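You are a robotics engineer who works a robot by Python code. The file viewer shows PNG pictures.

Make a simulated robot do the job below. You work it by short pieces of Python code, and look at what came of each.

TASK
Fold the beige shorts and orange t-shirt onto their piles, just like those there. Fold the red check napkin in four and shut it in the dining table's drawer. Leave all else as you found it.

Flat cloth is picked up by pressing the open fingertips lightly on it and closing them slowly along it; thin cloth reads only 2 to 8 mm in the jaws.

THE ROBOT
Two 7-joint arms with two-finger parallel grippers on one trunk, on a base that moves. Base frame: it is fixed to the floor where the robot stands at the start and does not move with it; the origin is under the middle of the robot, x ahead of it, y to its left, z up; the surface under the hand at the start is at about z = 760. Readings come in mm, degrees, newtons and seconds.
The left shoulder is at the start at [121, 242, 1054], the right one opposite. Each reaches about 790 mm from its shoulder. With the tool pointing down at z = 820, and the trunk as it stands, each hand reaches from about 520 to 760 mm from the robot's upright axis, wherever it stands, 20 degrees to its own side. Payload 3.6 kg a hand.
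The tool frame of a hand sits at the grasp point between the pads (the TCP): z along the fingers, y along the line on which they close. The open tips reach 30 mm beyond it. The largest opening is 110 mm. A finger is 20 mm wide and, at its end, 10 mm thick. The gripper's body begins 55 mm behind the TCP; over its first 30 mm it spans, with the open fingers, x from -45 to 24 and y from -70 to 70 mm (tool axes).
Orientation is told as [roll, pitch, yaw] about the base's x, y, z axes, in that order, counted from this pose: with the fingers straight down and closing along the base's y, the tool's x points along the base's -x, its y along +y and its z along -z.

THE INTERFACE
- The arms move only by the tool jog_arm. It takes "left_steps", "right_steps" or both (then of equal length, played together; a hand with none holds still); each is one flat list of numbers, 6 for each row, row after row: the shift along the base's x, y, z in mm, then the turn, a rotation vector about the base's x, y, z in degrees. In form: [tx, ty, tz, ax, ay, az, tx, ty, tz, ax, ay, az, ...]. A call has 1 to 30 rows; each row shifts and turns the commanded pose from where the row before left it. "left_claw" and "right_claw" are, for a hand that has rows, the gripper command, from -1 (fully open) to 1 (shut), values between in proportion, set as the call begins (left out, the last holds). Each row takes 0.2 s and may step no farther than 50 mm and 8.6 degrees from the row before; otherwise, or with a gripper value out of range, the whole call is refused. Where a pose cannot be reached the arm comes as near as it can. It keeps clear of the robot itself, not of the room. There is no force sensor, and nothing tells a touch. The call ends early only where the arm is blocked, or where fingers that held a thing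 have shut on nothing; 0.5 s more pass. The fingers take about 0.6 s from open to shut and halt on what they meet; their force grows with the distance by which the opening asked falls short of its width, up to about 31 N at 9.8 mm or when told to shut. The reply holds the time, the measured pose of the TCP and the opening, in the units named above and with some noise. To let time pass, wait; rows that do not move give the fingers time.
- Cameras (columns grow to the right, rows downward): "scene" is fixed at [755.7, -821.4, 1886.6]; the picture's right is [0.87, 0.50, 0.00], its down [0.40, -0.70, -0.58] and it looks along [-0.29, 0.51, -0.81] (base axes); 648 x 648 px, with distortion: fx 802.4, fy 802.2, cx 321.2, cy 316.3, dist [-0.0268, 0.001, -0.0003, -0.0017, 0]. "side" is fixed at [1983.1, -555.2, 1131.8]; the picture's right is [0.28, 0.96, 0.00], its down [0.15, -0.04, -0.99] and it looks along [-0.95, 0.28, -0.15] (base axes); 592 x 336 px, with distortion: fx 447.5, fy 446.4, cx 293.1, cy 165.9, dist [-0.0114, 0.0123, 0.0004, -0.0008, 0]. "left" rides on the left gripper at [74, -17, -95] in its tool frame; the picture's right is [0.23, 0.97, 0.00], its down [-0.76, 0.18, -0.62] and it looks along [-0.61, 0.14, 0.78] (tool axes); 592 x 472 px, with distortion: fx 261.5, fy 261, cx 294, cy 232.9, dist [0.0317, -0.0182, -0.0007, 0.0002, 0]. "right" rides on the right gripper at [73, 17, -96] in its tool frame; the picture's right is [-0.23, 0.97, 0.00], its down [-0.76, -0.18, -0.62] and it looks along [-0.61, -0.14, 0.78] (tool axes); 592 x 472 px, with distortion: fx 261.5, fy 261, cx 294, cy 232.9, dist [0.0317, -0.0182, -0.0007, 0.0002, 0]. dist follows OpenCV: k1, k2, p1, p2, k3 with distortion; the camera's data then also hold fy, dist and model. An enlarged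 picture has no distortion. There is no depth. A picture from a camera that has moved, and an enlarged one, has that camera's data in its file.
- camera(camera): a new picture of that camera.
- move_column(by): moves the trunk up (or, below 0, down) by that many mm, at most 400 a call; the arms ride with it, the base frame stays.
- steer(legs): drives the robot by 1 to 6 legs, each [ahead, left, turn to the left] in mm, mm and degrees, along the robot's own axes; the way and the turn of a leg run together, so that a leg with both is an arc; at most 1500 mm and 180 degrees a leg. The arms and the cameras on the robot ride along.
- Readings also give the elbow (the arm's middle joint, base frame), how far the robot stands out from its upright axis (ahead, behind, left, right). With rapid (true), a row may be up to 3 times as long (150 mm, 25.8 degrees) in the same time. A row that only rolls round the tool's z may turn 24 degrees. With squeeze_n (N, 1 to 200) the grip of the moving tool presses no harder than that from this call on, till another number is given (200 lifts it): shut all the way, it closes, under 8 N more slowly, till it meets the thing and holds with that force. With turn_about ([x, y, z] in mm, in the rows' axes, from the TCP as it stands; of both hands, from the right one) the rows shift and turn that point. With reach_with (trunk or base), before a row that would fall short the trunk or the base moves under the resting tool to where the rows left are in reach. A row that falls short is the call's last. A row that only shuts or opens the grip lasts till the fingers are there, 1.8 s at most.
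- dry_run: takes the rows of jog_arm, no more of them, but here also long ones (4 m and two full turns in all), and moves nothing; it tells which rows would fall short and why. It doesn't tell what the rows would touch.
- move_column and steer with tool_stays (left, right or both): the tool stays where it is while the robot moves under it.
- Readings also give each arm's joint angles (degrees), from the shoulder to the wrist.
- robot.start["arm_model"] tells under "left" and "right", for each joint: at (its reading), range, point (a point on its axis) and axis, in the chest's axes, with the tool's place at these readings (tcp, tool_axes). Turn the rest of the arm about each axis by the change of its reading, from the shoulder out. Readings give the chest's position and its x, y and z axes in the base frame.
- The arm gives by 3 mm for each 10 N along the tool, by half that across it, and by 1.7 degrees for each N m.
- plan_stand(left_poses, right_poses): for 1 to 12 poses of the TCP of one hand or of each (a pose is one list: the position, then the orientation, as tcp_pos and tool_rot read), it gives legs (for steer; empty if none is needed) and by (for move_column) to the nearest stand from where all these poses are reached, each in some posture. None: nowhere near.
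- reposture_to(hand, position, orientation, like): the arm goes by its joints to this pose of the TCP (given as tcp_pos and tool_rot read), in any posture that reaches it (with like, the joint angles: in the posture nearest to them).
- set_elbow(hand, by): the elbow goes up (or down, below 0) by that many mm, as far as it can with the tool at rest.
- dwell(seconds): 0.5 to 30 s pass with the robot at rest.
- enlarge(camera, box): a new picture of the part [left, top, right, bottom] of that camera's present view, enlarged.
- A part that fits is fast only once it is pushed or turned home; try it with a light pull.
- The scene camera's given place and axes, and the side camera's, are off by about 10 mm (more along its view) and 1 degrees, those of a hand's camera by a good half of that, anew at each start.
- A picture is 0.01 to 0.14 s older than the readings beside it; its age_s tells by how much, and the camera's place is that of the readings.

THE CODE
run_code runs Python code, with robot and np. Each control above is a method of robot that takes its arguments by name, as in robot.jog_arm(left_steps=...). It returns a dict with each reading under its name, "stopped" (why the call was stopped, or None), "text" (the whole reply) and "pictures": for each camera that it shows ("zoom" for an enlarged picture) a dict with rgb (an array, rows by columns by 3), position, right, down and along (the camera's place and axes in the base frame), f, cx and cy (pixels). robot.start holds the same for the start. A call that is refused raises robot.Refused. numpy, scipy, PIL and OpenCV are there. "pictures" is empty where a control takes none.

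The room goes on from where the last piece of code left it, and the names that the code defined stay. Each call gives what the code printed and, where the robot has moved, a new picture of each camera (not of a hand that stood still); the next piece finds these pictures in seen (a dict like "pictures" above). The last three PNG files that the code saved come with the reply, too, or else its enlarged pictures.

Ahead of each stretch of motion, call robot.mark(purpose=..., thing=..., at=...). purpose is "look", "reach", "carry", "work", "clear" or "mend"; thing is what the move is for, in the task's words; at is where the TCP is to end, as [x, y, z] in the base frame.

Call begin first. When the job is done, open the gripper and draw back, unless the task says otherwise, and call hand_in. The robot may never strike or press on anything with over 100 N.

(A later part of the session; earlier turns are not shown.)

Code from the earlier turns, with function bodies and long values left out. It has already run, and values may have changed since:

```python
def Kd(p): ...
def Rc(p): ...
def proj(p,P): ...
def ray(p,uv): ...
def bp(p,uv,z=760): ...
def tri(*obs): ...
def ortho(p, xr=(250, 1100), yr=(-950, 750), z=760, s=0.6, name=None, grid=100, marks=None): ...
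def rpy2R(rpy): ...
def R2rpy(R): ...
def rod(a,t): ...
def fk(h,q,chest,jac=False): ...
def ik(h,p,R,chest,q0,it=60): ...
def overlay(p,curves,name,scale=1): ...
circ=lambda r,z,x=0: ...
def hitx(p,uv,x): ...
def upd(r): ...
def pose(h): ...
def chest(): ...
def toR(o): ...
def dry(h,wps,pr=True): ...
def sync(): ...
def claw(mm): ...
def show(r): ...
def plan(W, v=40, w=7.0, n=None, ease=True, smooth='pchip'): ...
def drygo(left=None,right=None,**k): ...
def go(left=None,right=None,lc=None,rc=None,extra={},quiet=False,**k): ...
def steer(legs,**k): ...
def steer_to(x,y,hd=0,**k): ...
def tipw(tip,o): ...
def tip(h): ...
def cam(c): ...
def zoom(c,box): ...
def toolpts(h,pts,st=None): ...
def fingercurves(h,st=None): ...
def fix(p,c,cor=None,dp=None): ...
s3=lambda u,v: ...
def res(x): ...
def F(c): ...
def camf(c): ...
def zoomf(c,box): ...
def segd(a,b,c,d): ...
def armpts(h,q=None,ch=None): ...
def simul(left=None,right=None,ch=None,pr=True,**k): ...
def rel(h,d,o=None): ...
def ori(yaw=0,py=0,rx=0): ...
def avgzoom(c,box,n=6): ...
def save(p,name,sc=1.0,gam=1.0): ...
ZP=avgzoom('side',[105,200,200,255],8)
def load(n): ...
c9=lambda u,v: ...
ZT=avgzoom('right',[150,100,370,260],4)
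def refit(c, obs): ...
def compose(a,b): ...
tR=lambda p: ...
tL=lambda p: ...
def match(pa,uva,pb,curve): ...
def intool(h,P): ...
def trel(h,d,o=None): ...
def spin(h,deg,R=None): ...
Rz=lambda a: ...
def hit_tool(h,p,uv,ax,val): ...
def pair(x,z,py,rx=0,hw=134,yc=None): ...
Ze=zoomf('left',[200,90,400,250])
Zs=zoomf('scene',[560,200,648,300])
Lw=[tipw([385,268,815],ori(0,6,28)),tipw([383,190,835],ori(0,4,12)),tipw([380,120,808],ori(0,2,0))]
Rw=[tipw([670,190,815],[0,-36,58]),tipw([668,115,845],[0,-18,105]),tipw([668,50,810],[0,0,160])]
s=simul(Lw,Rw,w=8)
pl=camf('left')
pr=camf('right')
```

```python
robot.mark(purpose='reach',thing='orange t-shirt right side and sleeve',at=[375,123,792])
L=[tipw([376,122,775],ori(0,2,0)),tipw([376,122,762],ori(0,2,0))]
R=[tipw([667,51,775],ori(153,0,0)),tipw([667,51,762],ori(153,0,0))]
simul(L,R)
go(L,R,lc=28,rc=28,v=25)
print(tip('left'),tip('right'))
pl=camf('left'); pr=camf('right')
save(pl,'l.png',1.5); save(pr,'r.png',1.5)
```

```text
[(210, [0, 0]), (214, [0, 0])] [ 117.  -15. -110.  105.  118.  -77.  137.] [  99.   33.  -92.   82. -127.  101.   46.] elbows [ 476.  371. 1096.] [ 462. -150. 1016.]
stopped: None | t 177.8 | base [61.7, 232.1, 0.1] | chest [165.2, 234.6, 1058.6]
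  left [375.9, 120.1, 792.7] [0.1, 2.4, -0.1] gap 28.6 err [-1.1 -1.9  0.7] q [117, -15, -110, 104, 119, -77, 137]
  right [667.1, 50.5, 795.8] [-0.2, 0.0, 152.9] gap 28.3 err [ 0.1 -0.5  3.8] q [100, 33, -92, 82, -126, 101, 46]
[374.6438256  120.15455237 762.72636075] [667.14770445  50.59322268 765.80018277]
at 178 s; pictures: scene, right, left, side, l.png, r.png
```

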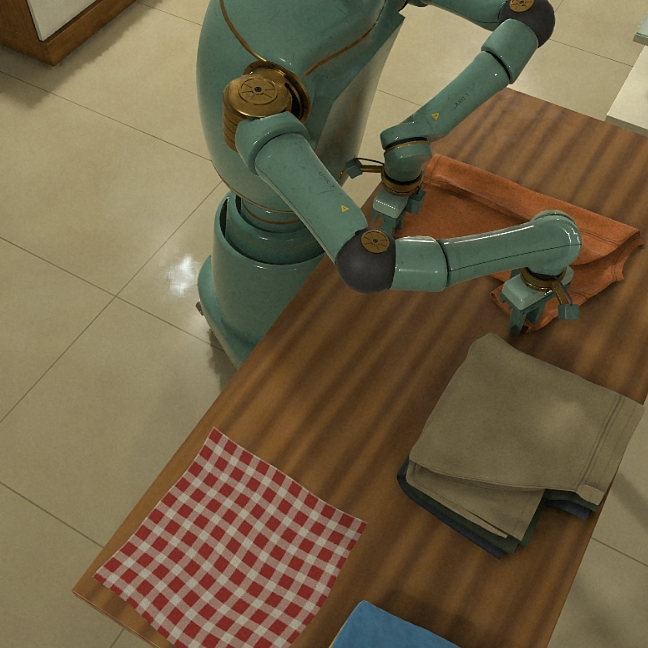

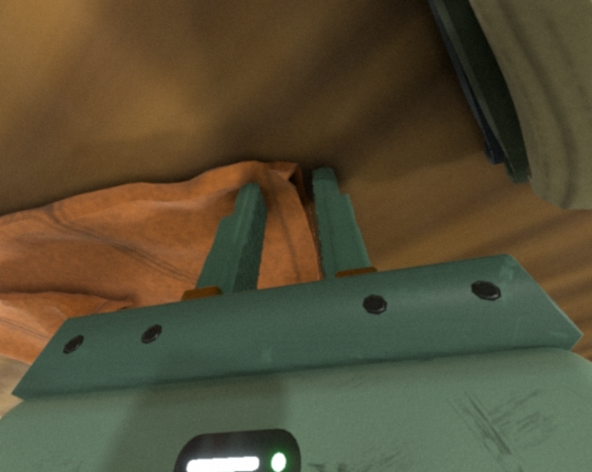

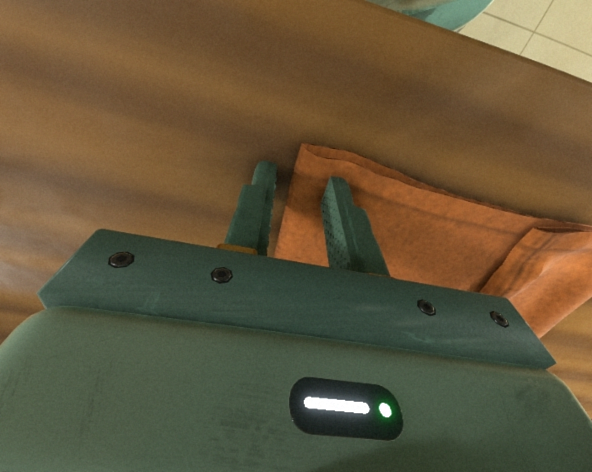

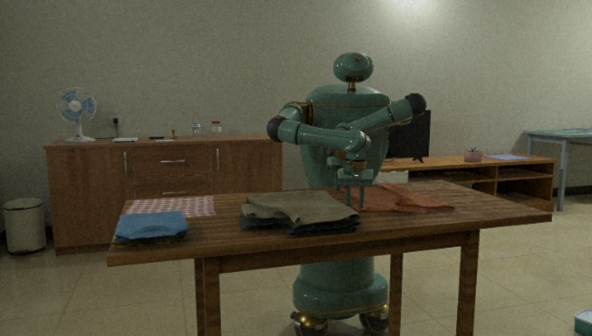

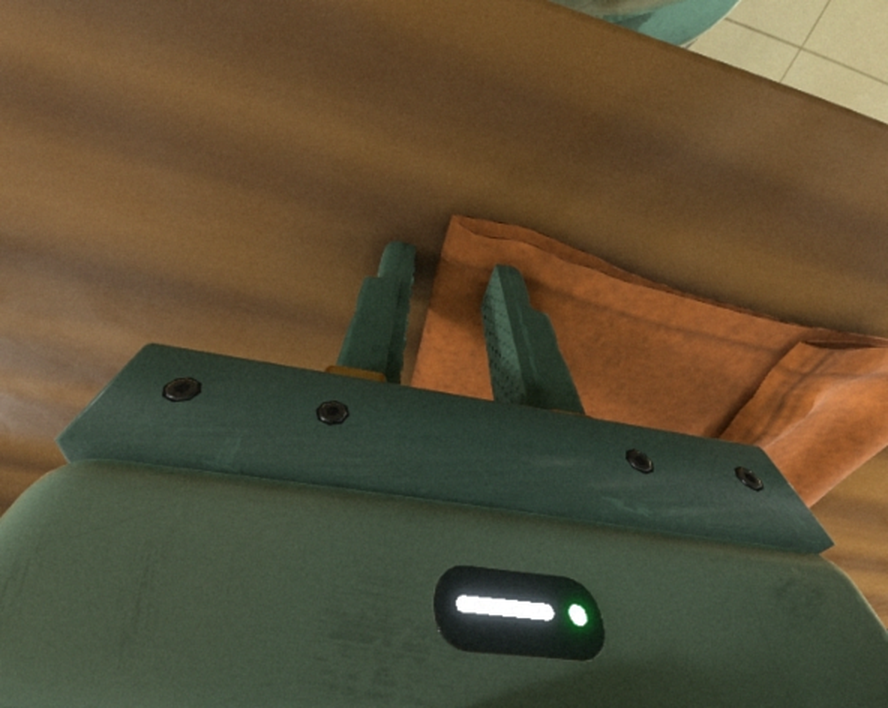

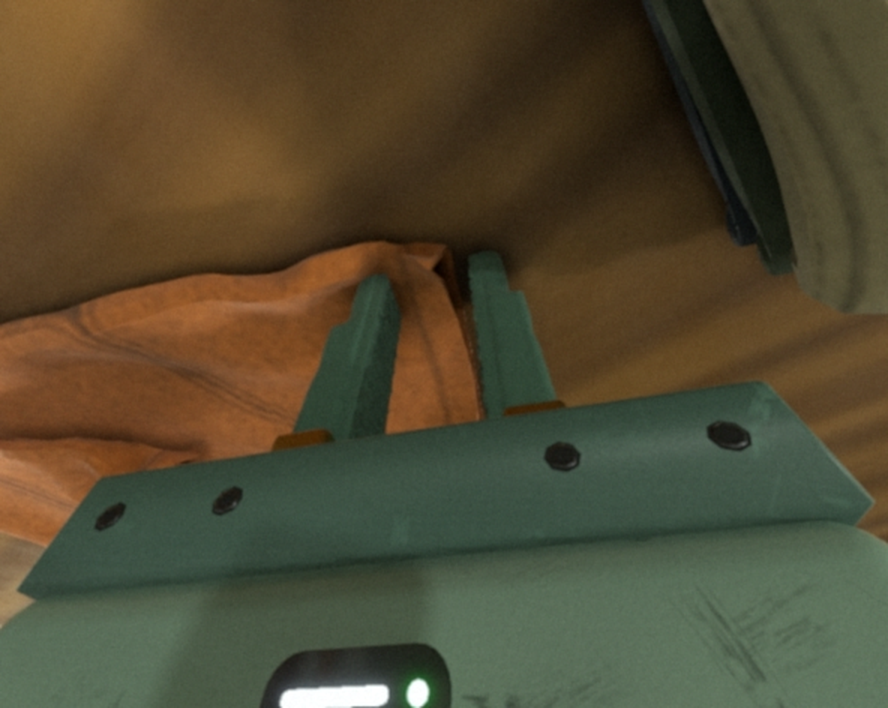

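```python
robot.mark(purpose='reach',thing='orange t-shirt right side and sleeve',at=[376,128,791])
go([rel('left',[0,1,-1]),rel('left',[0,7,-1])],[rel('right',[0.5,1,1]),rel('right',[3,6,1])],lc=0,rc=0,n=5,ease=False,extra=dict(squeeze_n=12))
r=upd(robot.jog_arm(left_steps=[0]*6,right_steps=[0]*6,left_claw=1,right_claw=1,squeeze_n=200)); show(r)
pl=camf('left'); pr=camf('right')
save(pl,'l.png',1.5); save(pr,'r.png',1.5)
```

```text
stopped: None | t 179.4 | base [61.7, 232.1, 0.1] | chest [165.5, 234.6, 1058.3]
  left [376.5, 127.6, 791.9] [0.1, 2.3, 0.0] gap 0.0 err [-0.5 -1.4  0.9] q [117, -14, -110, 106, 118, -76, 137]
  right [670.1, 56.5, 796.1] [-0.3, 0.1, 152.9] gap 2.8 err [ 0.1 -0.5  3.1] q [100, 32, -91, 82, -126, 101, 46]
stopped: None | t 179.6 | base [61.7, 232.1, 0.1] | chest [165.5, 234.6, 1058.3]
  left [376.5, 127.6, 791.9] [0.1, 2.3, 0.0] gap 0.0 err [-0.5 -1.4  0.9] q [117, -14, -110, 106, 118, -76, 137]
  right [670.1, 56.5, 796.1] [-0.4, 0.2, 152.9] gap 2.8 err [ 0.1 -0.5  3.1] q [100, 32, -91, 82, -126, 101, 46]
at 180 s; pictures: scene, right, left, side, l.png, r.png
```

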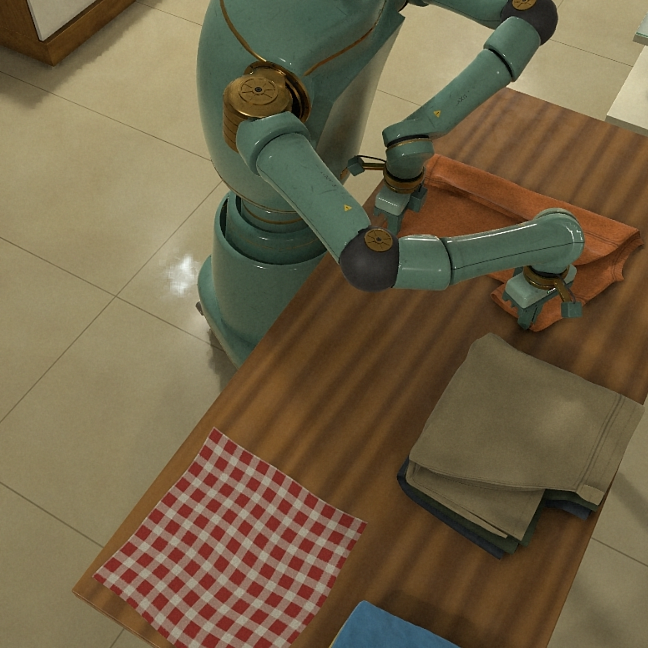

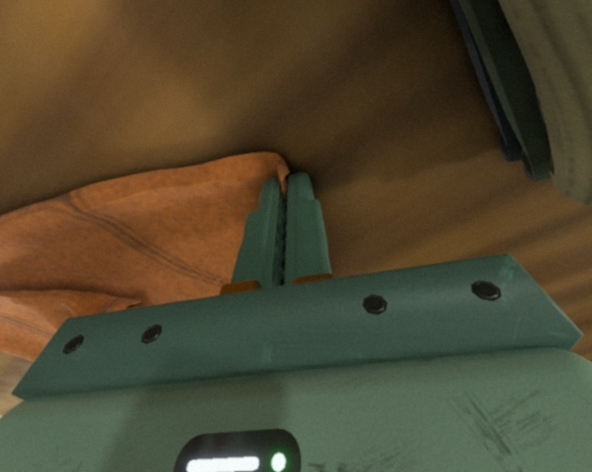

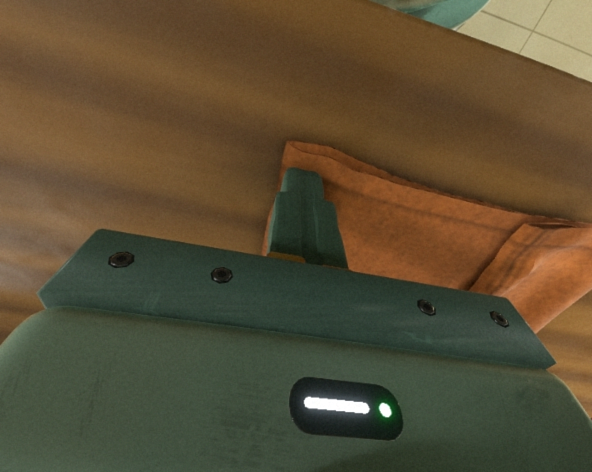

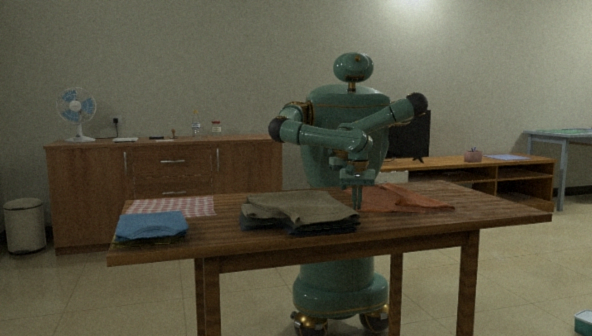

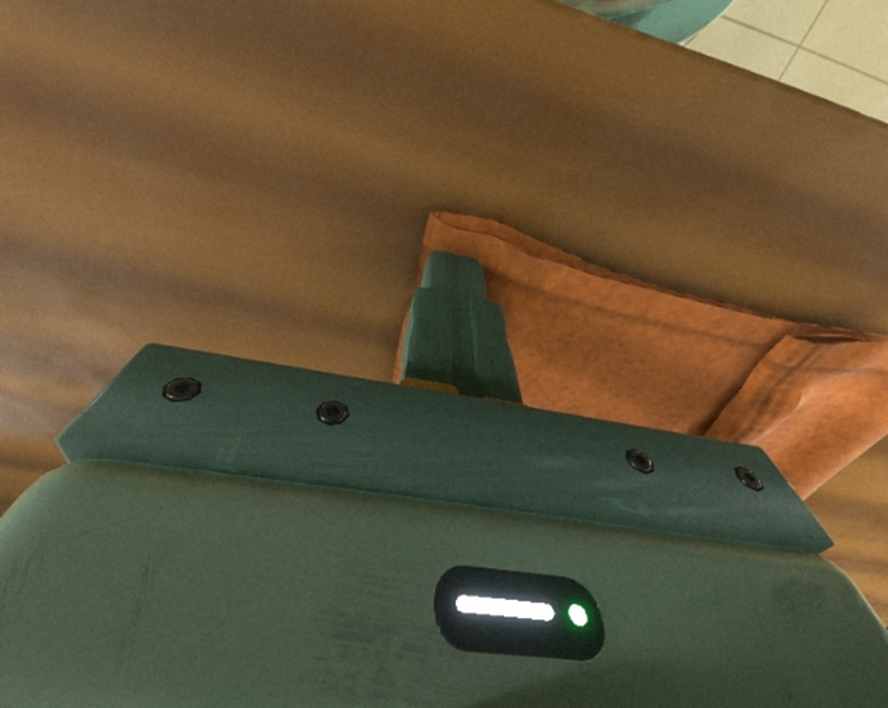

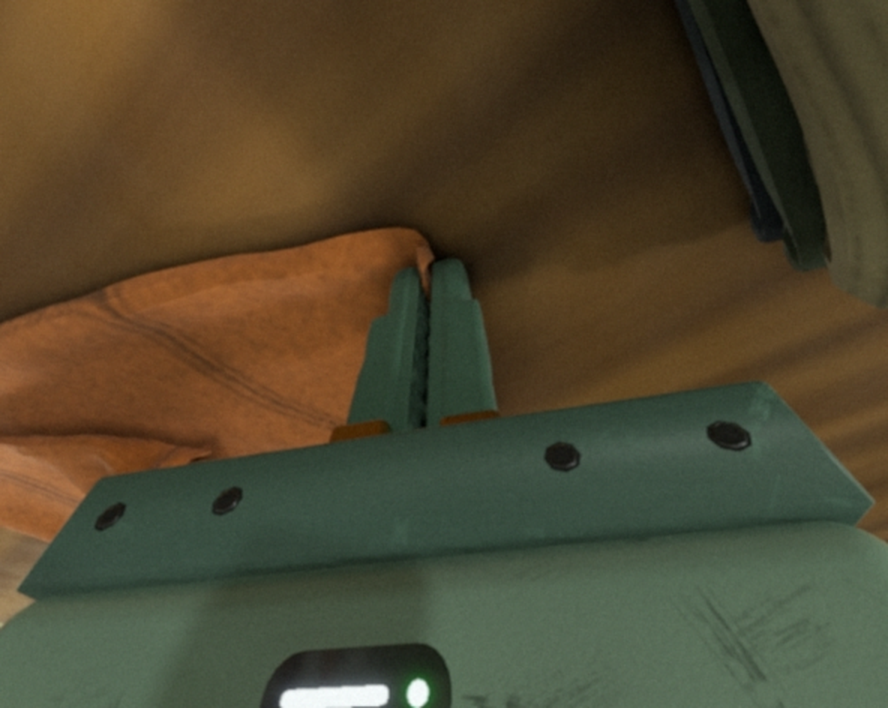

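```python
robot.mark(purpose='mend',thing='orange t-shirt right side',at=[376,122,788])
go([tipw([376,125,768],ori(0,2,0)),tipw([376,121,768],ori(0,2,0)),tipw([376,121,758],ori(0,2,0))],None,lc=30,n=5,ease=False)
print(tip('left'))
pl=camf('left'); save(pl,'l.png',1.5)
```

```text
stopped: None | t 180.9 | base [61.7, 232.1, 0.1] | chest [165.4, 234.7, 1058.5]
  left [376.9, 119.5, 791.7] [0.1, 2.2, 0.0] gap 30.0 err [-0.1 -1.5  3.7] q [117, -15, -110, 104, 119, -77, 137]
  right [670.0, 56.5, 796.1] [-0.4, 0.2, 152.9] gap 2.8 err [ 0.  -0.5  3.1] q [100, 32, -91, 82, -126, 101, 46]
[375.74836748 119.55235985 761.72215817]
at 181 s; pictures: scene, left, side, l.png
```

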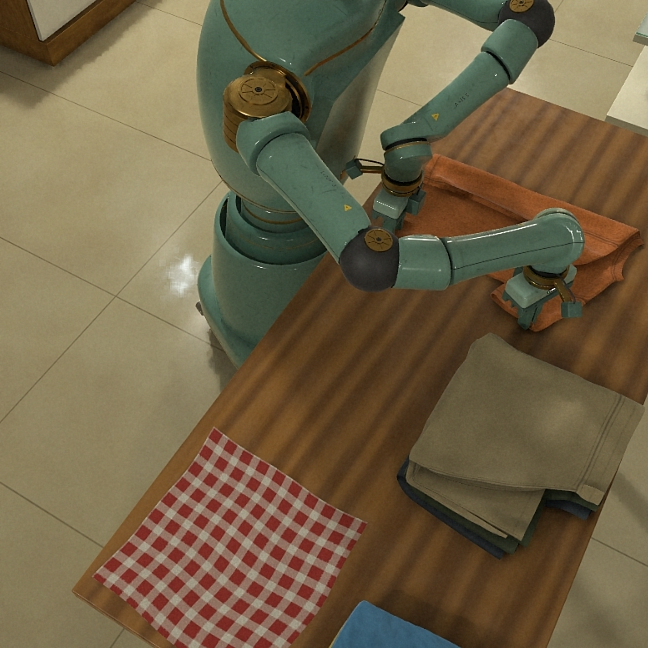

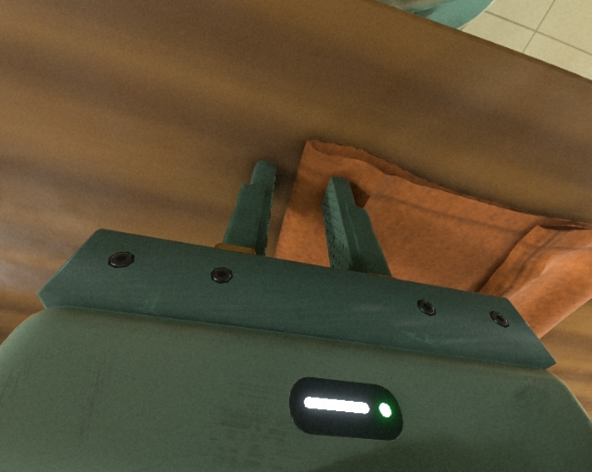

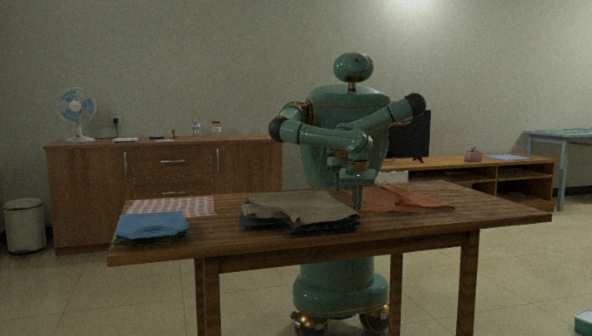

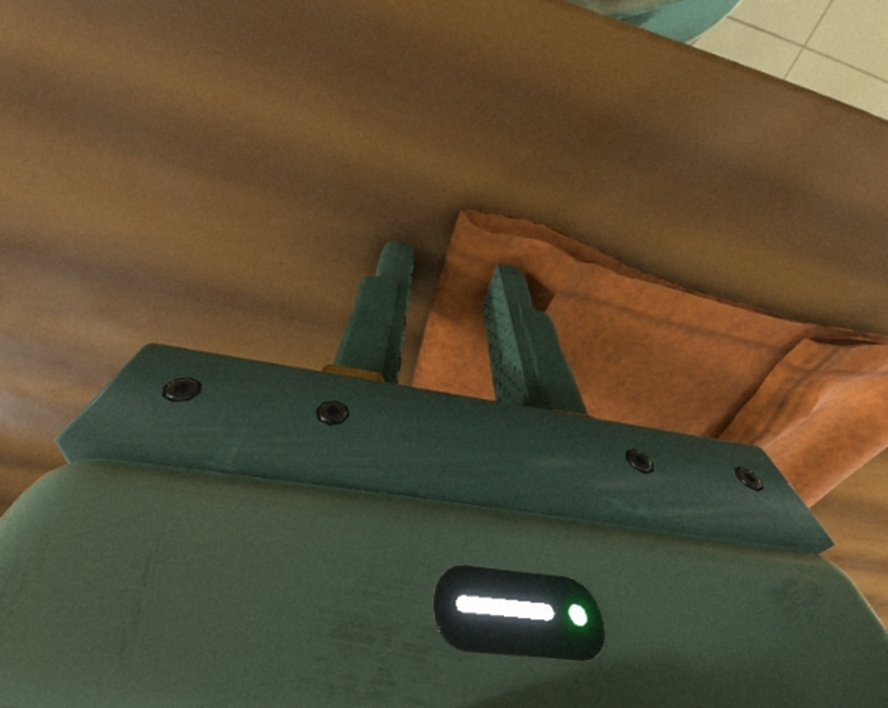

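```python
robot.mark(purpose='mend',thing='orange t-shirt right side',at=[376,126,788])
go([tipw([376,122,758],ori(0,2,2)),tipw([376,127,758],ori(0,2,2))],None,lc=0,n=5,ease=False,extra=dict(squeeze_n=12))
print(tip('left'))
pl=camf('left'); save(pl,'l.png',1.5)
```

```text
stopped: None | t 182.4 | base [61.7, 232.0, 0.1] | chest [165.3, 234.6, 1058.4]
  left [376.9, 123.5, 791.6] [1.8, 2.1, 0.0] gap 2.7 err [-0.1 -2.5  3.6] q [118, -16, -110, 104, 121, -78, 137]
  right [670.0, 56.5, 796.1] [-0.4, 0.2, 152.9] gap 2.8 err [ 0.  -0.5  3.1] q [100, 32, -91, 82, -126, 101, 46]
[375.80123118 124.44232277 761.63494143]
at 182 s; pictures: scene, left, side, l.png
```

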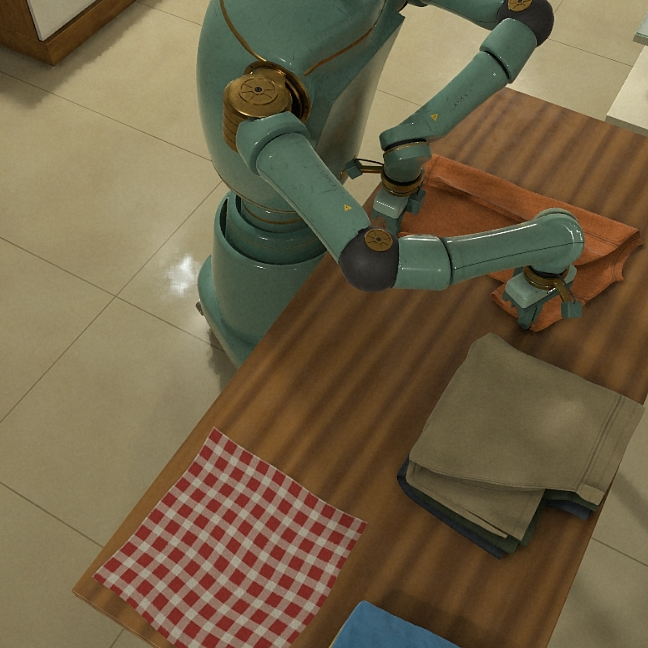

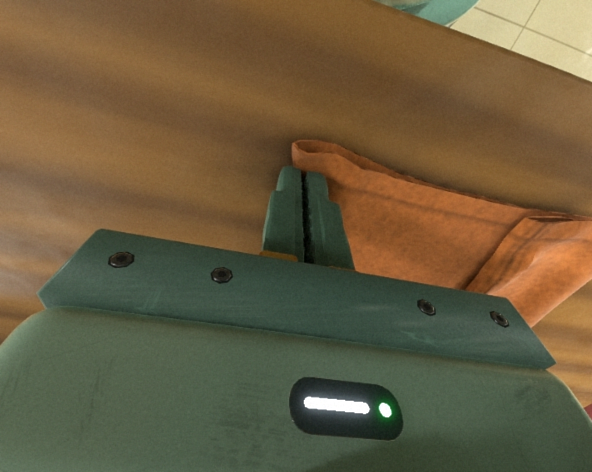

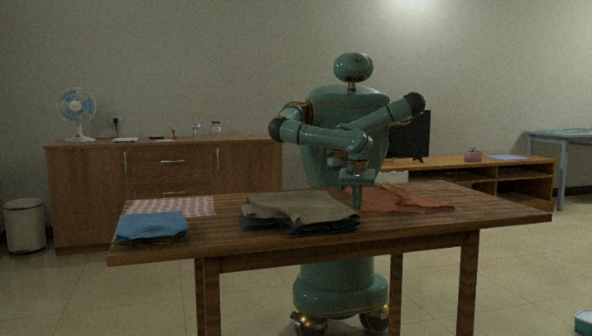

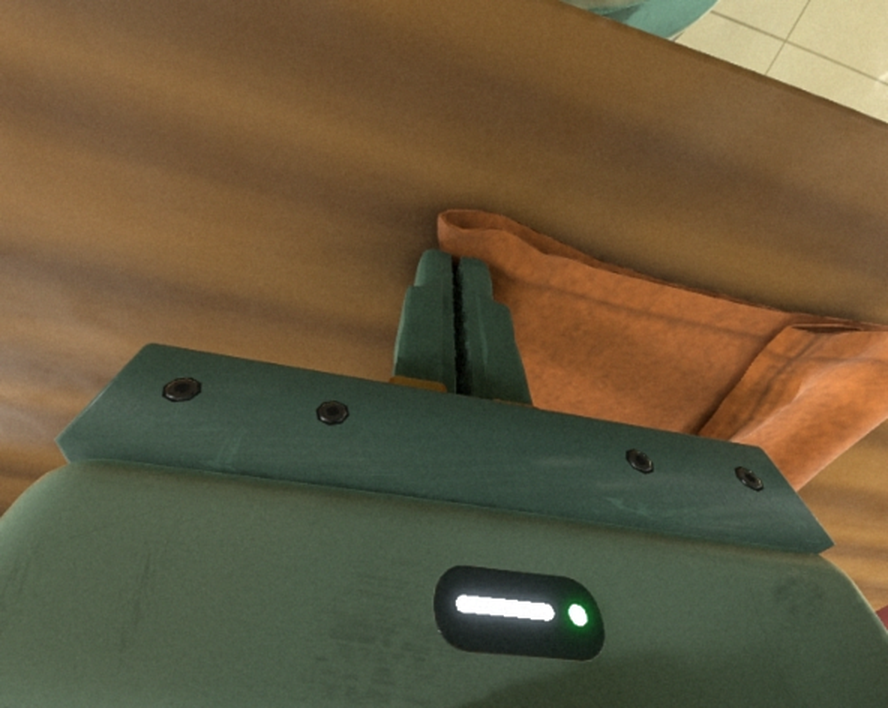

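```python
ortho(zoomf('scene',[340,60,648,368]),xr=(280,900),yr=(-40,560),s=1.5,name='o1.png',grid=50,z=768)
print(bp(pl,np.array([790,327])/1.5,772), bp(pl,np.array([440,213])/1.5,768))
Lw=[(376,131,785,0),(376,150,808,-6),(376,175,818,-14),(376,204,805,-24),(376,228,784,-32)]
Rw=[(670,68,812,153,0),(670,108,860,165,-6),(670,168,885,180,-14),(670,240,850,194,-24),(670,300,792,204,-32)]
L=[tipw([x,y,z],ori(0,2,rx)) for x,y,z,rx in Lw]
R=[tipw([x,y,z],ori(yw,0,rx)) for x,y,z,yw,rx in Rw]
simul(L,R,v=30); drygo(L,R,v=30)
```

```text
[[363.44289842 256.89856538 772.        ]] [[350.85479136 114.77327026 768.        ]]
[(211, [0, 0]), (213, [0, 0]), (218, [0, 0]), (226, [0, 0]), (233, [0, 0]), (239, [0, 0]), (242, [0, 0]), (236, [0, 0]), (222, [0, 0]), (202, [0, 0]), (200, [0, 15]), (203, [0, 32]), (204, [0, 49]), (206, [0, 57])] [ 104.   31. -109.  142.   75.  -58.  134.] [  99.  -16.  -91.   46. -158.  130.  -11.] elbows [ 463.  616. 1032.] [ 473.  109. 1017.]
dry 14 rows: left hand would fall short: row 5, 6, 7, 8, 9, 10 (row 5: the arm would meet the robot's body; short by 3.0 mm and 1.0 degrees; the last pose is in reach with the trunk moved by 50.0 mm; with reach_with the robot looks for a place from which the rows are in reach)
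right hand would fall short: row 11, 12, 13, 14 (row 11: joint 2 at its end (1 is at the shoulder); short by 9.0 mm and 2.0 degrees; no clear posture reaches the last pose from here; it does with the base 71.0 mm ahead and 71.0 to the
at 183 s; pictures: scene, side, o1.png
```

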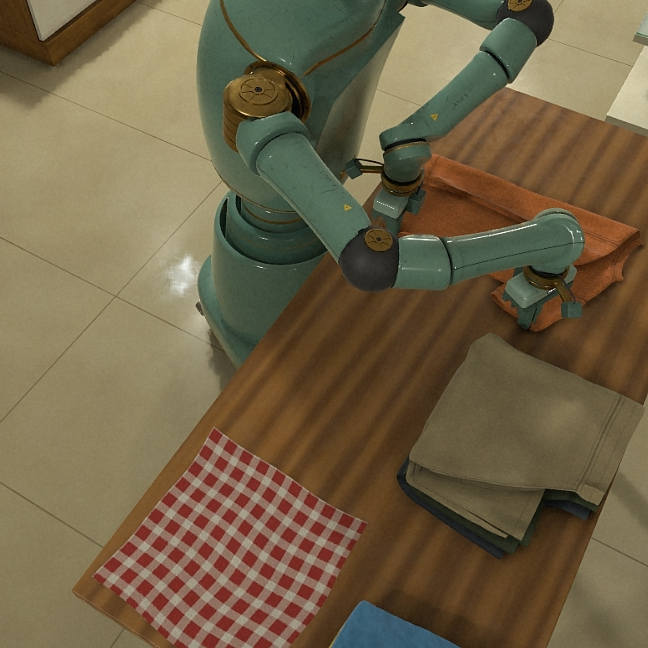

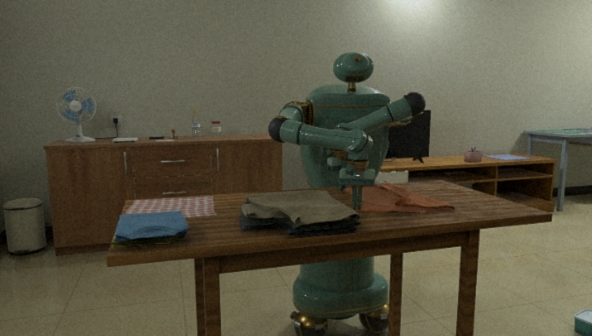

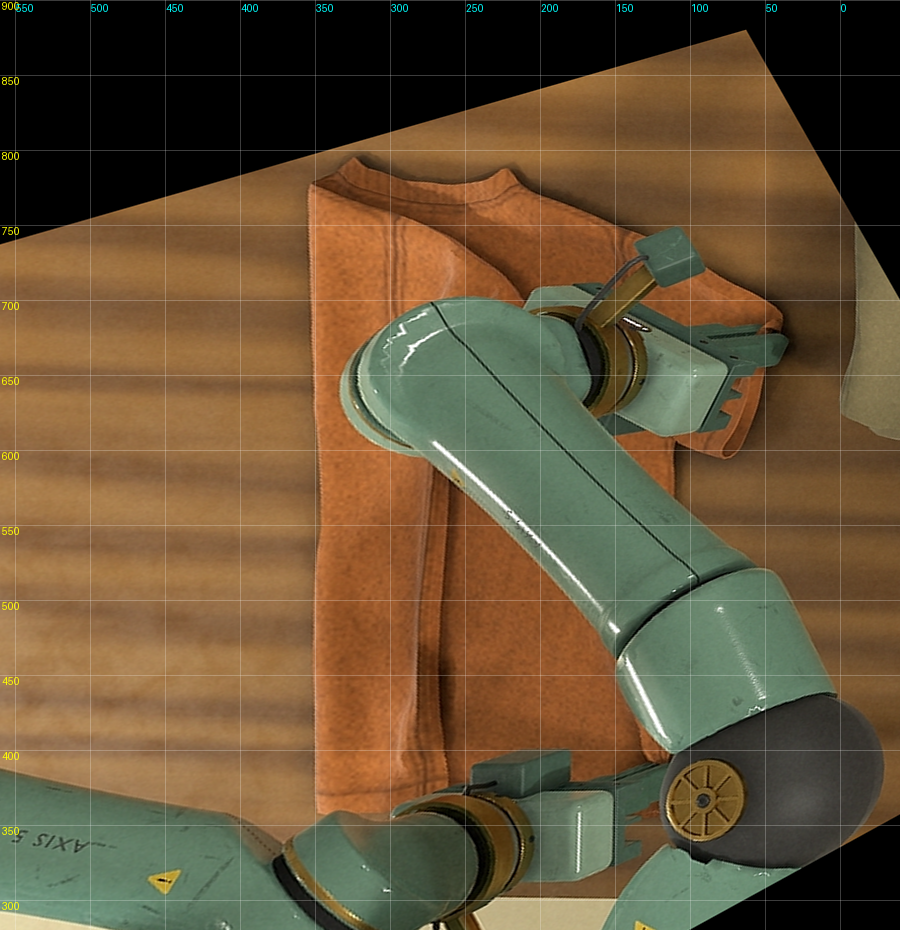

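```python
def mk(pyl,rxe,pye):
    Lw=[(376,130,785,0,4),(376,148,808,-6,pyl),(376,172,818,-14,pyl),(376,200,805,-24,pyl),(376,223,784,-32,pyl)]
    Rw=[(670,68,812,153,0,0),(670,108,860,165,.2,.3),(670,168,885,180,.45,.6),(670,238,850,194,.75,.9),(670,297,792,204,1,1)]
    L=[tipw([x,y,z],ori(0,py,rx)) for x,y,z,rx,py in Lw]
    R=[tipw([x,y,z],ori(yw,pye*b,rxe*a)) for x,y,z,yw,a,b in Rw]
    return L,R
for a in [(7,-20,-18),(9,-25,-25),(9,-15,-12)]:
    L,R=mk(*a); print(a); simul(L,R,v=30); drygo(L,R,v=30)
```

```text
(7, -20, -18)
[(212, [0, 0]), (215, [0, 0]), (225, [0, 0]), (237, [0, 0]), (232, [0, 0]), (227, [0, 0]), (221, [0, 0]), (213, [0, 0]), (204, [0, 0]), (196, [0, 0]), (188, [0, 0]), (178, [0, 0]), (172, [0, 0])] [ 102.   32. -106.  138.   83.  -57.  128.] [ 108.  -20. -110.   49. -133.  107.   15.] elbows [ 462.  617. 1023.] [ 468.  126. 1052.]
dry 13 rows: left hand would fall short: row 8, 9, 10, 11, 12, 13 (row 8: the arm would meet the robot's body; short by 13.0 mm and 4.0 degrees; another posture of the arm reaches the last pose; with reach_with the robot looks for a place from which the rows are in reach)
(9, -25, -25)
[(212, [0, 0]), (216, [0, 0]), (227, [0, 0]), (227, [0, 0]), (218, [0, 0]), (211, [0, 0]), (201, [0, 0]), (191, [0, 0]), (179, [0, 0]), (170, [0, 0]), (162, [0, 0]), (151, [0, 0]), (144, [0, 0])] [ 101.   32. -105.  137.   87.  -57.  125.] [ 101.  -21. -101.   49. -160.  120.   12.] elbows [ 460.  619. 1019.] [ 464.  132. 1021.]
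dry 13 rows: every row is in reach
(9, -15, -12)
[(212, [0, 0]), (215, [0, 0]), (226, [0, 0]), (236, [0, 0]), (232, [0, 0]), (230, [0, 0]), (226, [0, 0]), (221, [0, 0]), (215, [0, 0]), (208, [0, 0]), (201, [0, 0]), (193, [0, 0]), (187, [0, 0])] [ 101.   32. -105.  137.   87.  -57.  125.] [ 108.  -17. -106.   48. -129.  106.   10.] elbows [ 460.  619. 1019.] [ 474.  113. 1050.]
dry 13 rows: every row is in reach
at 183 s; pictures: scene, side
```

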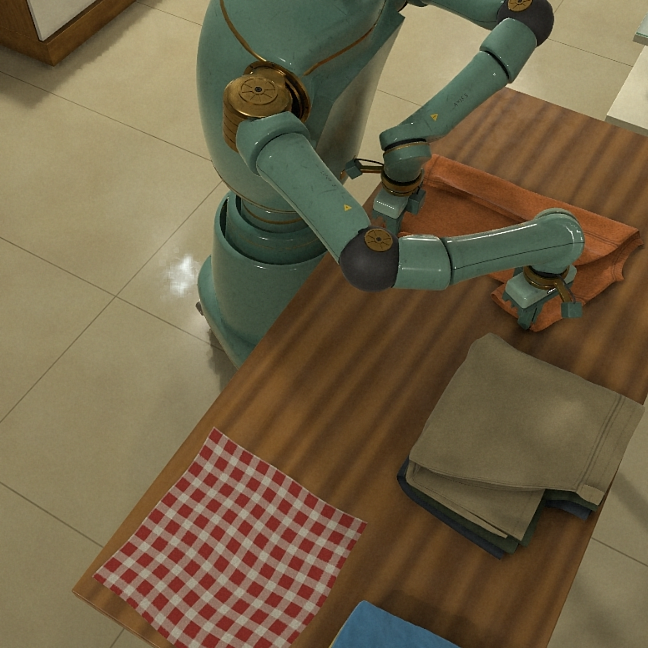

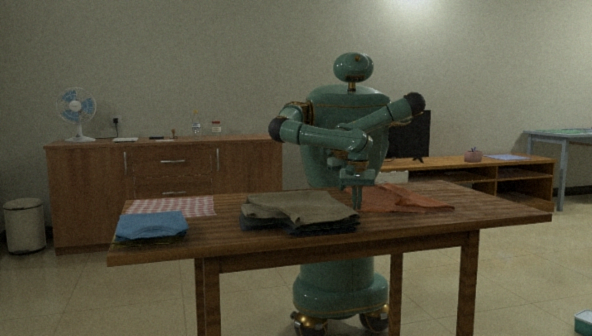

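```python
L,R=mk(10,-18,-14)
robot.mark(purpose='work',thing='orange t-shirt: fold right side in',at=[380,238,812])
go(L[:4],R[:4],lc=0,rc=0,v=25,extra=dict(squeeze_n=200))
ortho(zoomf('scene',[340,60,648,368]),xr=(280,900),yr=(-40,560),s=1.5,name='o1.png',grid=50,z=768)
save(zoomf('side',[300,100,480,240]),'s.png',1)
```

```text
stopped: None | t 185.4 | base [61.7, 232.0, 0.1] | chest [165.9, 234.5, 1059.0]
  left [380.7, 210.7, 832.0] [-24.1, 10.3, -0.5] gap 2.0 err [-0.1 -1.5  0. ] q [108, 21, -102, 132, 101, -63, 129]
  right [663.0, 244.6, 877.9] [16.2, 9.2, -166.0] gap 2.7 err [-0.6 -0.4 -0.6] q [115, -2, -103, 69, -129, 109, 23]
at 185 s; pictures: scene, right, left, side, o1.png, s.png
```

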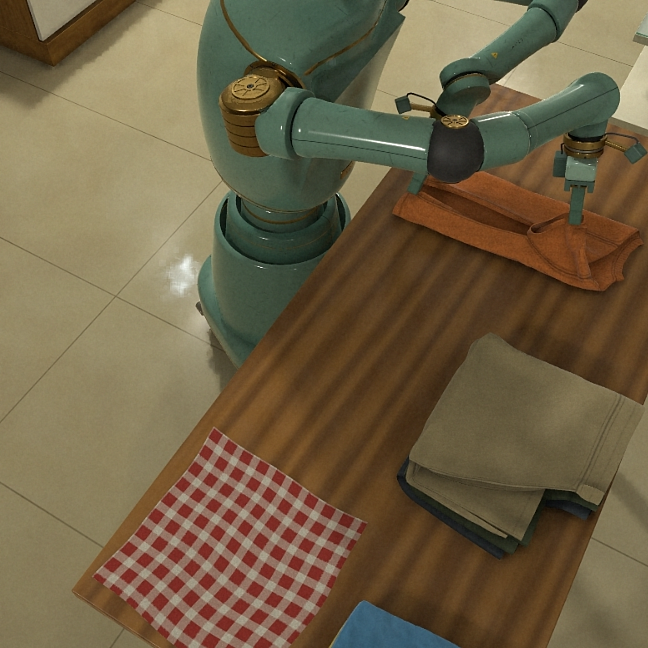

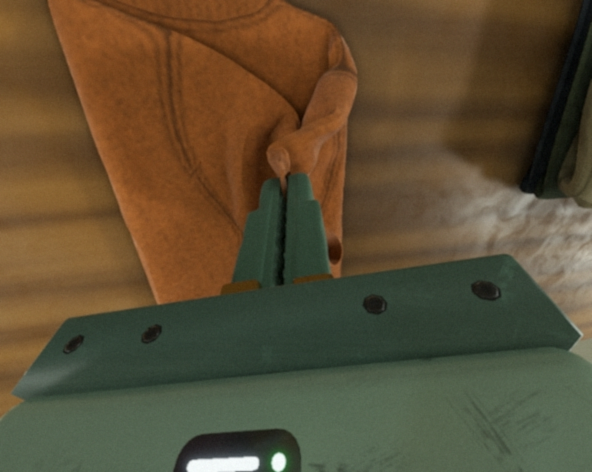

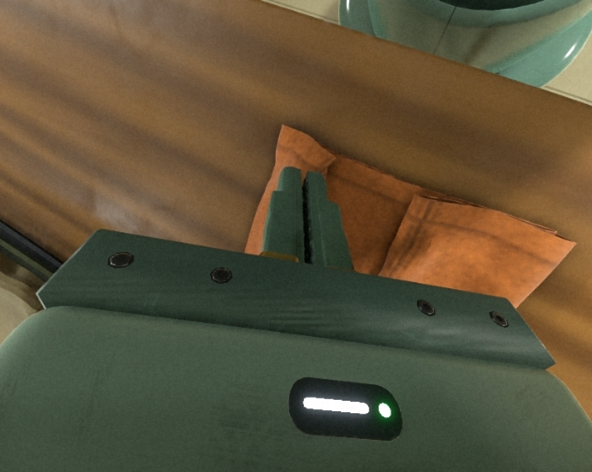

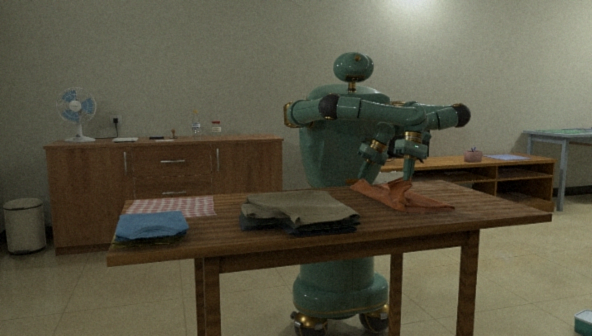

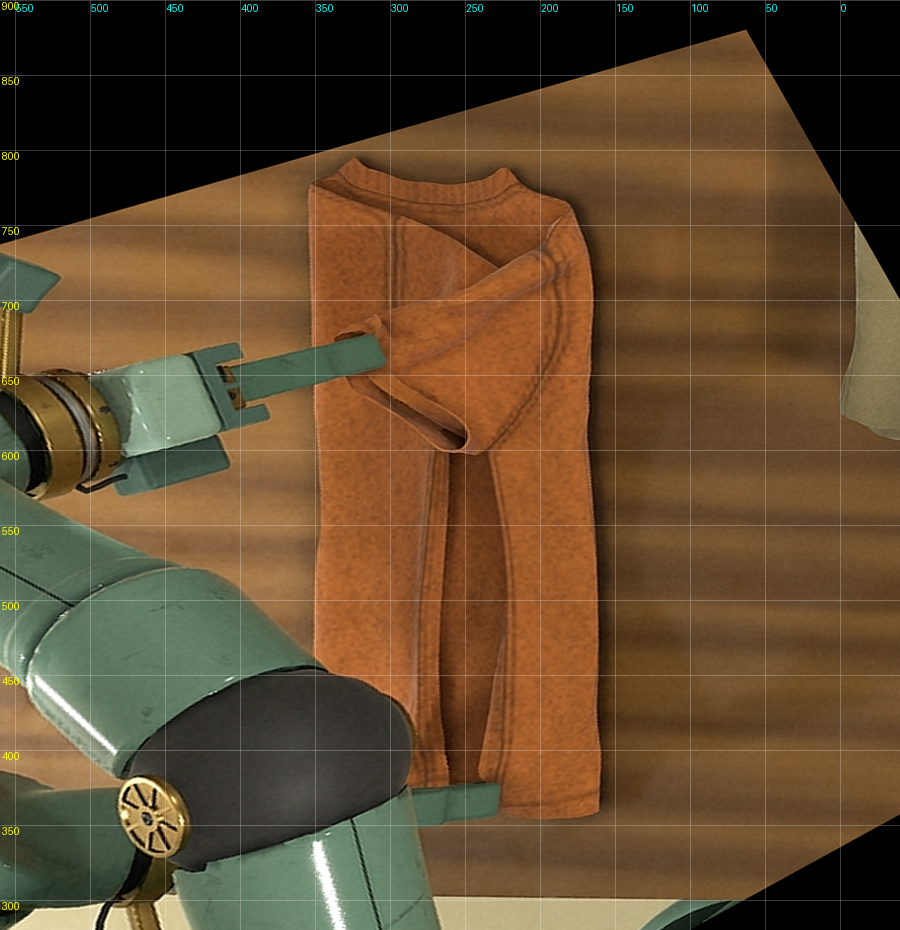

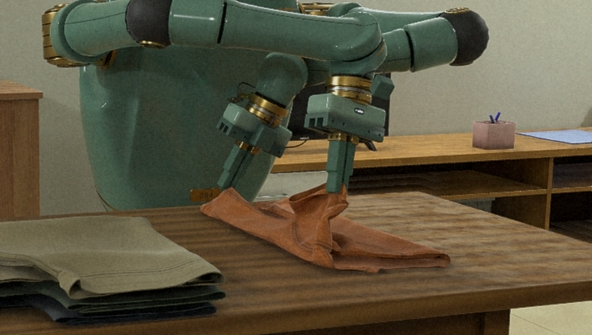

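```python
L=[tipw([376,229,784],ori(0,10,-32))]; R=[tipw([673,300,794],ori(204,-14,-18))]
print(drygo(L,R,v=25))
robot.mark(purpose='work',thing='orange t-shirt: fold right side in',at=[380,245,810])
go(L,R,v=25)
ortho(zoomf('scene',[340,60,648,368]),xr=(280,900),yr=(-40,560),s=1.5,name='o1.png',grid=50,z=768)
save(zoomf('side',[300,100,480,240]),'s.png',1)
```

```text
dry 5 rows: every row is in reach
True
stopped: None | t 186.9 | base [61.7, 232.0, 0.1] | chest [166.0, 234.6, 1059.0]
  left [380.5, 243.5, 809.6] [-32.2, 10.1, 0.0] gap 2.0 err [ 0.1 -1.4  0.5] q [100, 34, -104, 137, 89, -57, 123]
  right [666.6, 308.9, 821.5] [22.0, 5.7, -157.0] gap 2.7 err [ 0.5 -0.4 -0.2] q [108, -20, -109, 44, -129, 107, 10]
at 187 s; pictures: scene, right, left, side, o1.png, s.png
```

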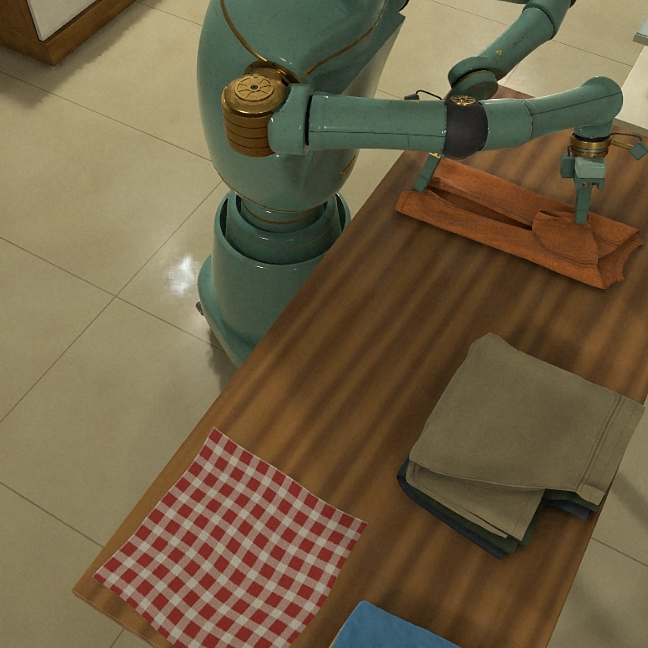

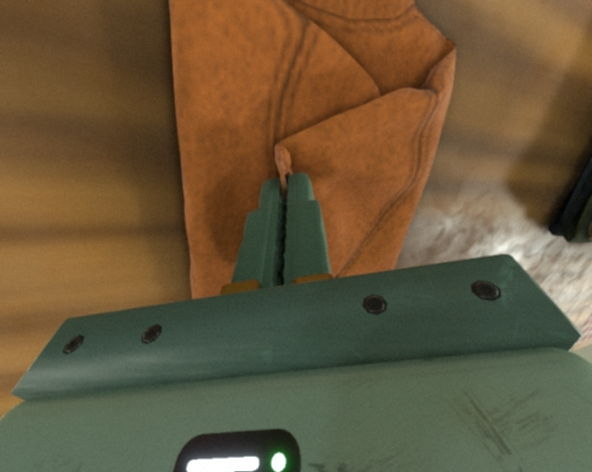

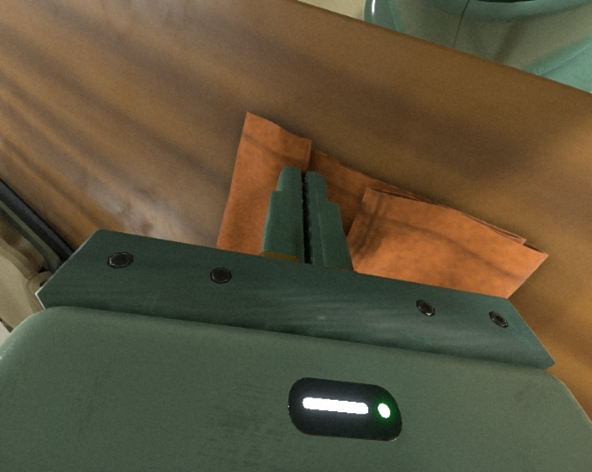

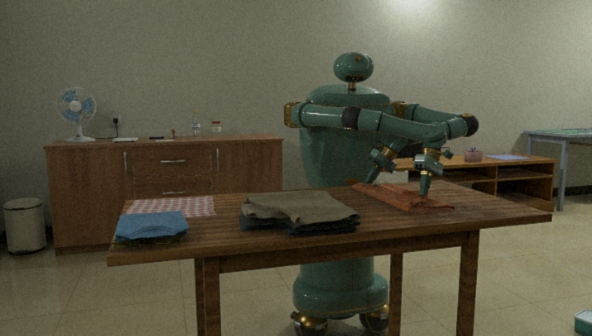

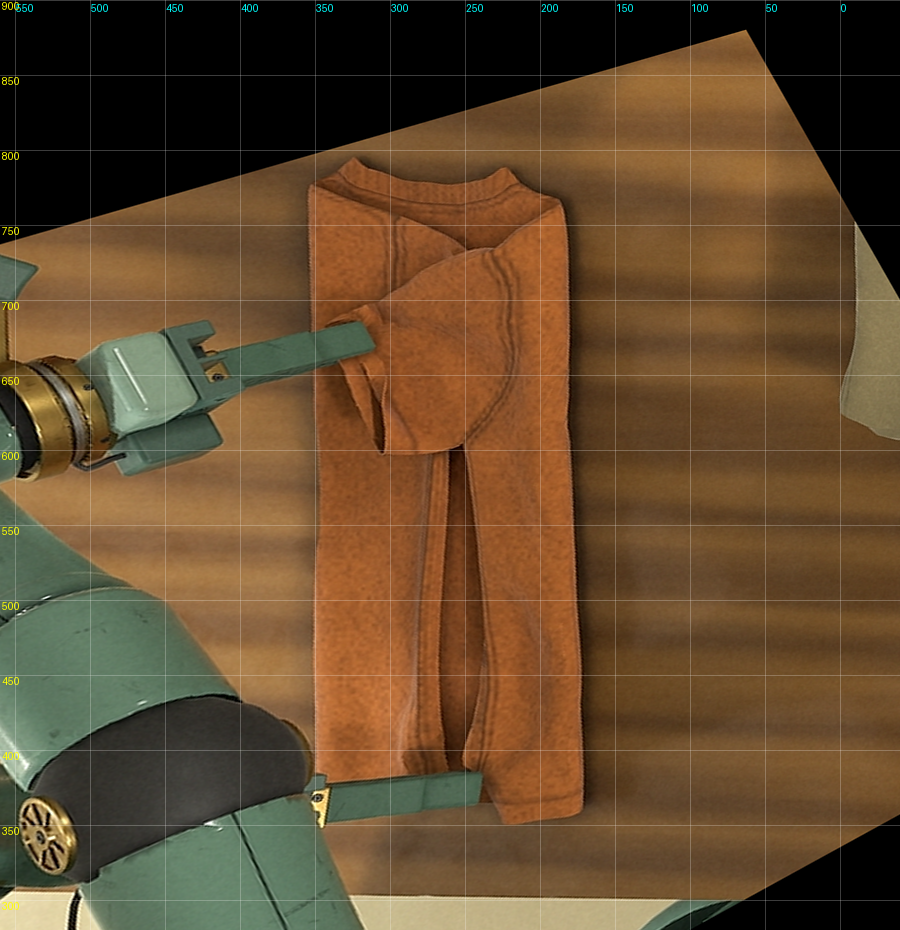

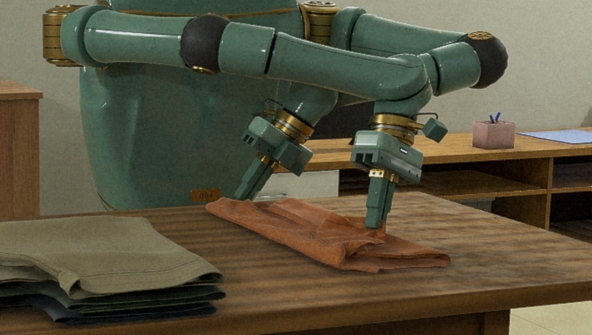

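```python
L=[tipw([376,246,812],ori(0,10,-30)),tipw([374,300,835],ori(-45,6,-14)),tipw([368,329,812],ori(-90,3,-3))]
R=[tipw([668,306,830],ori(204,-14,-16)),tipw([540,215,860],ori(150,-5,0)),tipw([366,193,812],ori(90,3,3))]
simul(L,R); drygo(L,R)
L2=L+[tipw([368,329,764],ori(-90,3,-3)),tipw([420,329,900],ori(-90,0,-5)),tipw([570,329,965],ori(-90,0,-5)),tipw([770,329,795],ori(-90,-14,-3))]
R2=R+[tipw([366,193,764],ori(90,3,3)),tipw([420,193,900],ori(90,0,5)),tipw([570,193,965],ori(90,0,5)),tipw([770,193,795],ori(90,-14,3))]
simul(L2,R2); drygo(L2,R2)
print([ (j['range']) for j in robot.start['arm_model']['right']['joints']] if 'joints' in robot.start['arm_model']['right'] else robot.start['arm_model']['right'])
```

```text
[(179, [0, 0]), (183, [0, 0]), (188, [0, 0]), (192, [0, 0]), (191, [0, 0]), (188, [0, 0]), (187, [0, 0]), (185, [2, 0]), (183, [3, 0]), (177, [4, 0]), (169, [4, 0]), (161, [4, 0]), (153, [5, 0]), (146, [5, 0]), (141, [6, 0]), (137, [7, 0]), (135, [8, 0]), (135, [9, 0]), (136, [9, 0])] [ 119.   29. -107.  142.  116.  -84.   45.] [  85.   19.  -78.  138. -147.  132.  158.] elbows [ 466.  602. 1108.] [471. -79. 946.]
dry 19 rows: every row is in reach
[(179, [0, 0]), (183, [0, 0]), (187, [0, 0]), (191, [0, 0]), (192, [0, 0]), (189, [0, 0]), (187, [0, 0]), (185, [1, 0]), (184, [3, 0]), (181, [5, 0]), (173, [5, 0]), (162, [5, 0]), (151, [6, 0]), (142, [6, 0]), (135, [7, 0]), (132, [8, 0]), (132, [9, 0]), (134, [9, 0]), (135, [10, 0]), (136, [9, 0]), (138, [3, 0]), (137, [6, 0]), (138, [5, 0]), (141, [0, 0]), (141, [0, 0]), (141, [0, 0]), (141, [0, 0]), (141, [0, 0]), (141, [0, 0]), (141, [0, 0]), (141, [0, 0]), (141, [0, 0]), (141, [0, 0]), (140, [0, 0]), (140, [0, 0]), (139, [0, 0]), (139, [0, 0])] [106.  13. -99.  59. 110. -83. -20.] [  95.    5.  -76.   51.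 -144.   97.  106.] elbows [ 494.  521. 1046.] [ 494.   -3. 1001.]
dry 37 rows: every row is in reach
{'at': [137.78, 38.69, -95.2, 116.77, -98.81, 112.93, -139.71], 'range': [[-66.0, 170.0], [-23.0, 147.0], [-147.0, 147.0], [2.0, 144.0], [-164.0, 164.0], [-164.0, 164.0], [-172.0, 172.0]], 'point': [[19.3, -173.8, 0.1], [19.3, -241.8, 0.1], [68.3, -300.3, 54.2], [196.9, -414.2, 192.2], [235.1, -330.3, 221.5], [273.7, -139.3, 240.5], [289.3, -139.6, 187.8]], 'axis': [[0.0, -1.0, -0.0001], [0.741, 0.0001, -0.6715], [0.5241, -0.6252, 0.5783], [-0.6999, 0.0707, 0.7107], [0.1972, 0.9755, 0.0972], [-0.3959, 0.6567, -0.6419], [0.2835, -0.0048, -0.959]], 'slides': [False, False, False, False, False, False, False], 'tcp': [327.6, -140.2, 58.3], 'tool_axes': [[-0.959, -0.0025, -0.2835], [-0.001, 1.0, -0.0053], [0.2835, -0.0048, -0.959]]}
at 187 s; pictures: scene, side
```

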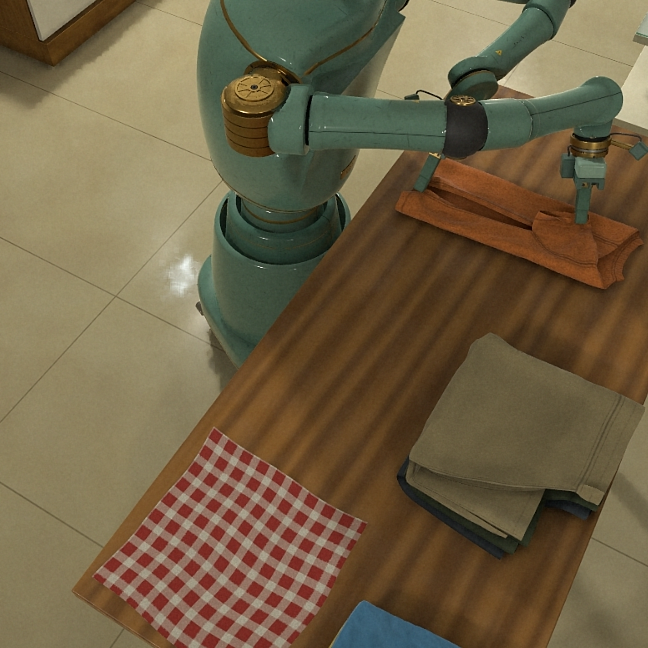

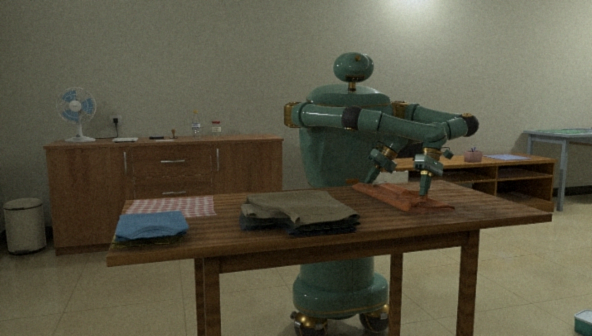

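```python
robot.mark(purpose='clear',thing='orange t-shirt',at=[380,262,838])
go([rel('left',[0,2,0])],[rel('right',[0,1,-2])],lc=26,rc=26,n=2,ease=False,quiet=True)
go(L[:1],R[:1],v=20)
ortho(zoomf('scene',[340,60,648,368]),xr=(280,900),yr=(-40,560),s=1.5,name='o1.png',grid=50,z=768)
save(zoomf('side',[300,100,480,240]),'s.png',1)
```

```text
stopped: None | t 188.7 | base [61.7, 232.0, 0.1] | chest [166.1, 234.7, 1058.9]
  left [380.4, 259.9, 837.5] [-30.3, 10.3, -0.1] gap 26.0 err [-0.1 -1.1 -0.1] q [106, 36, -102, 140, 97, -59, 122]
  right [661.0, 314.4, 857.5] [20.2, 6.2, -156.6] gap 25.6 err [-0.   0.1 -0.5] q [113, -19, -107, 48, -127, 109, 10]
at 189 s; pictures: scene, right, left, side, o1.png, s.png
```

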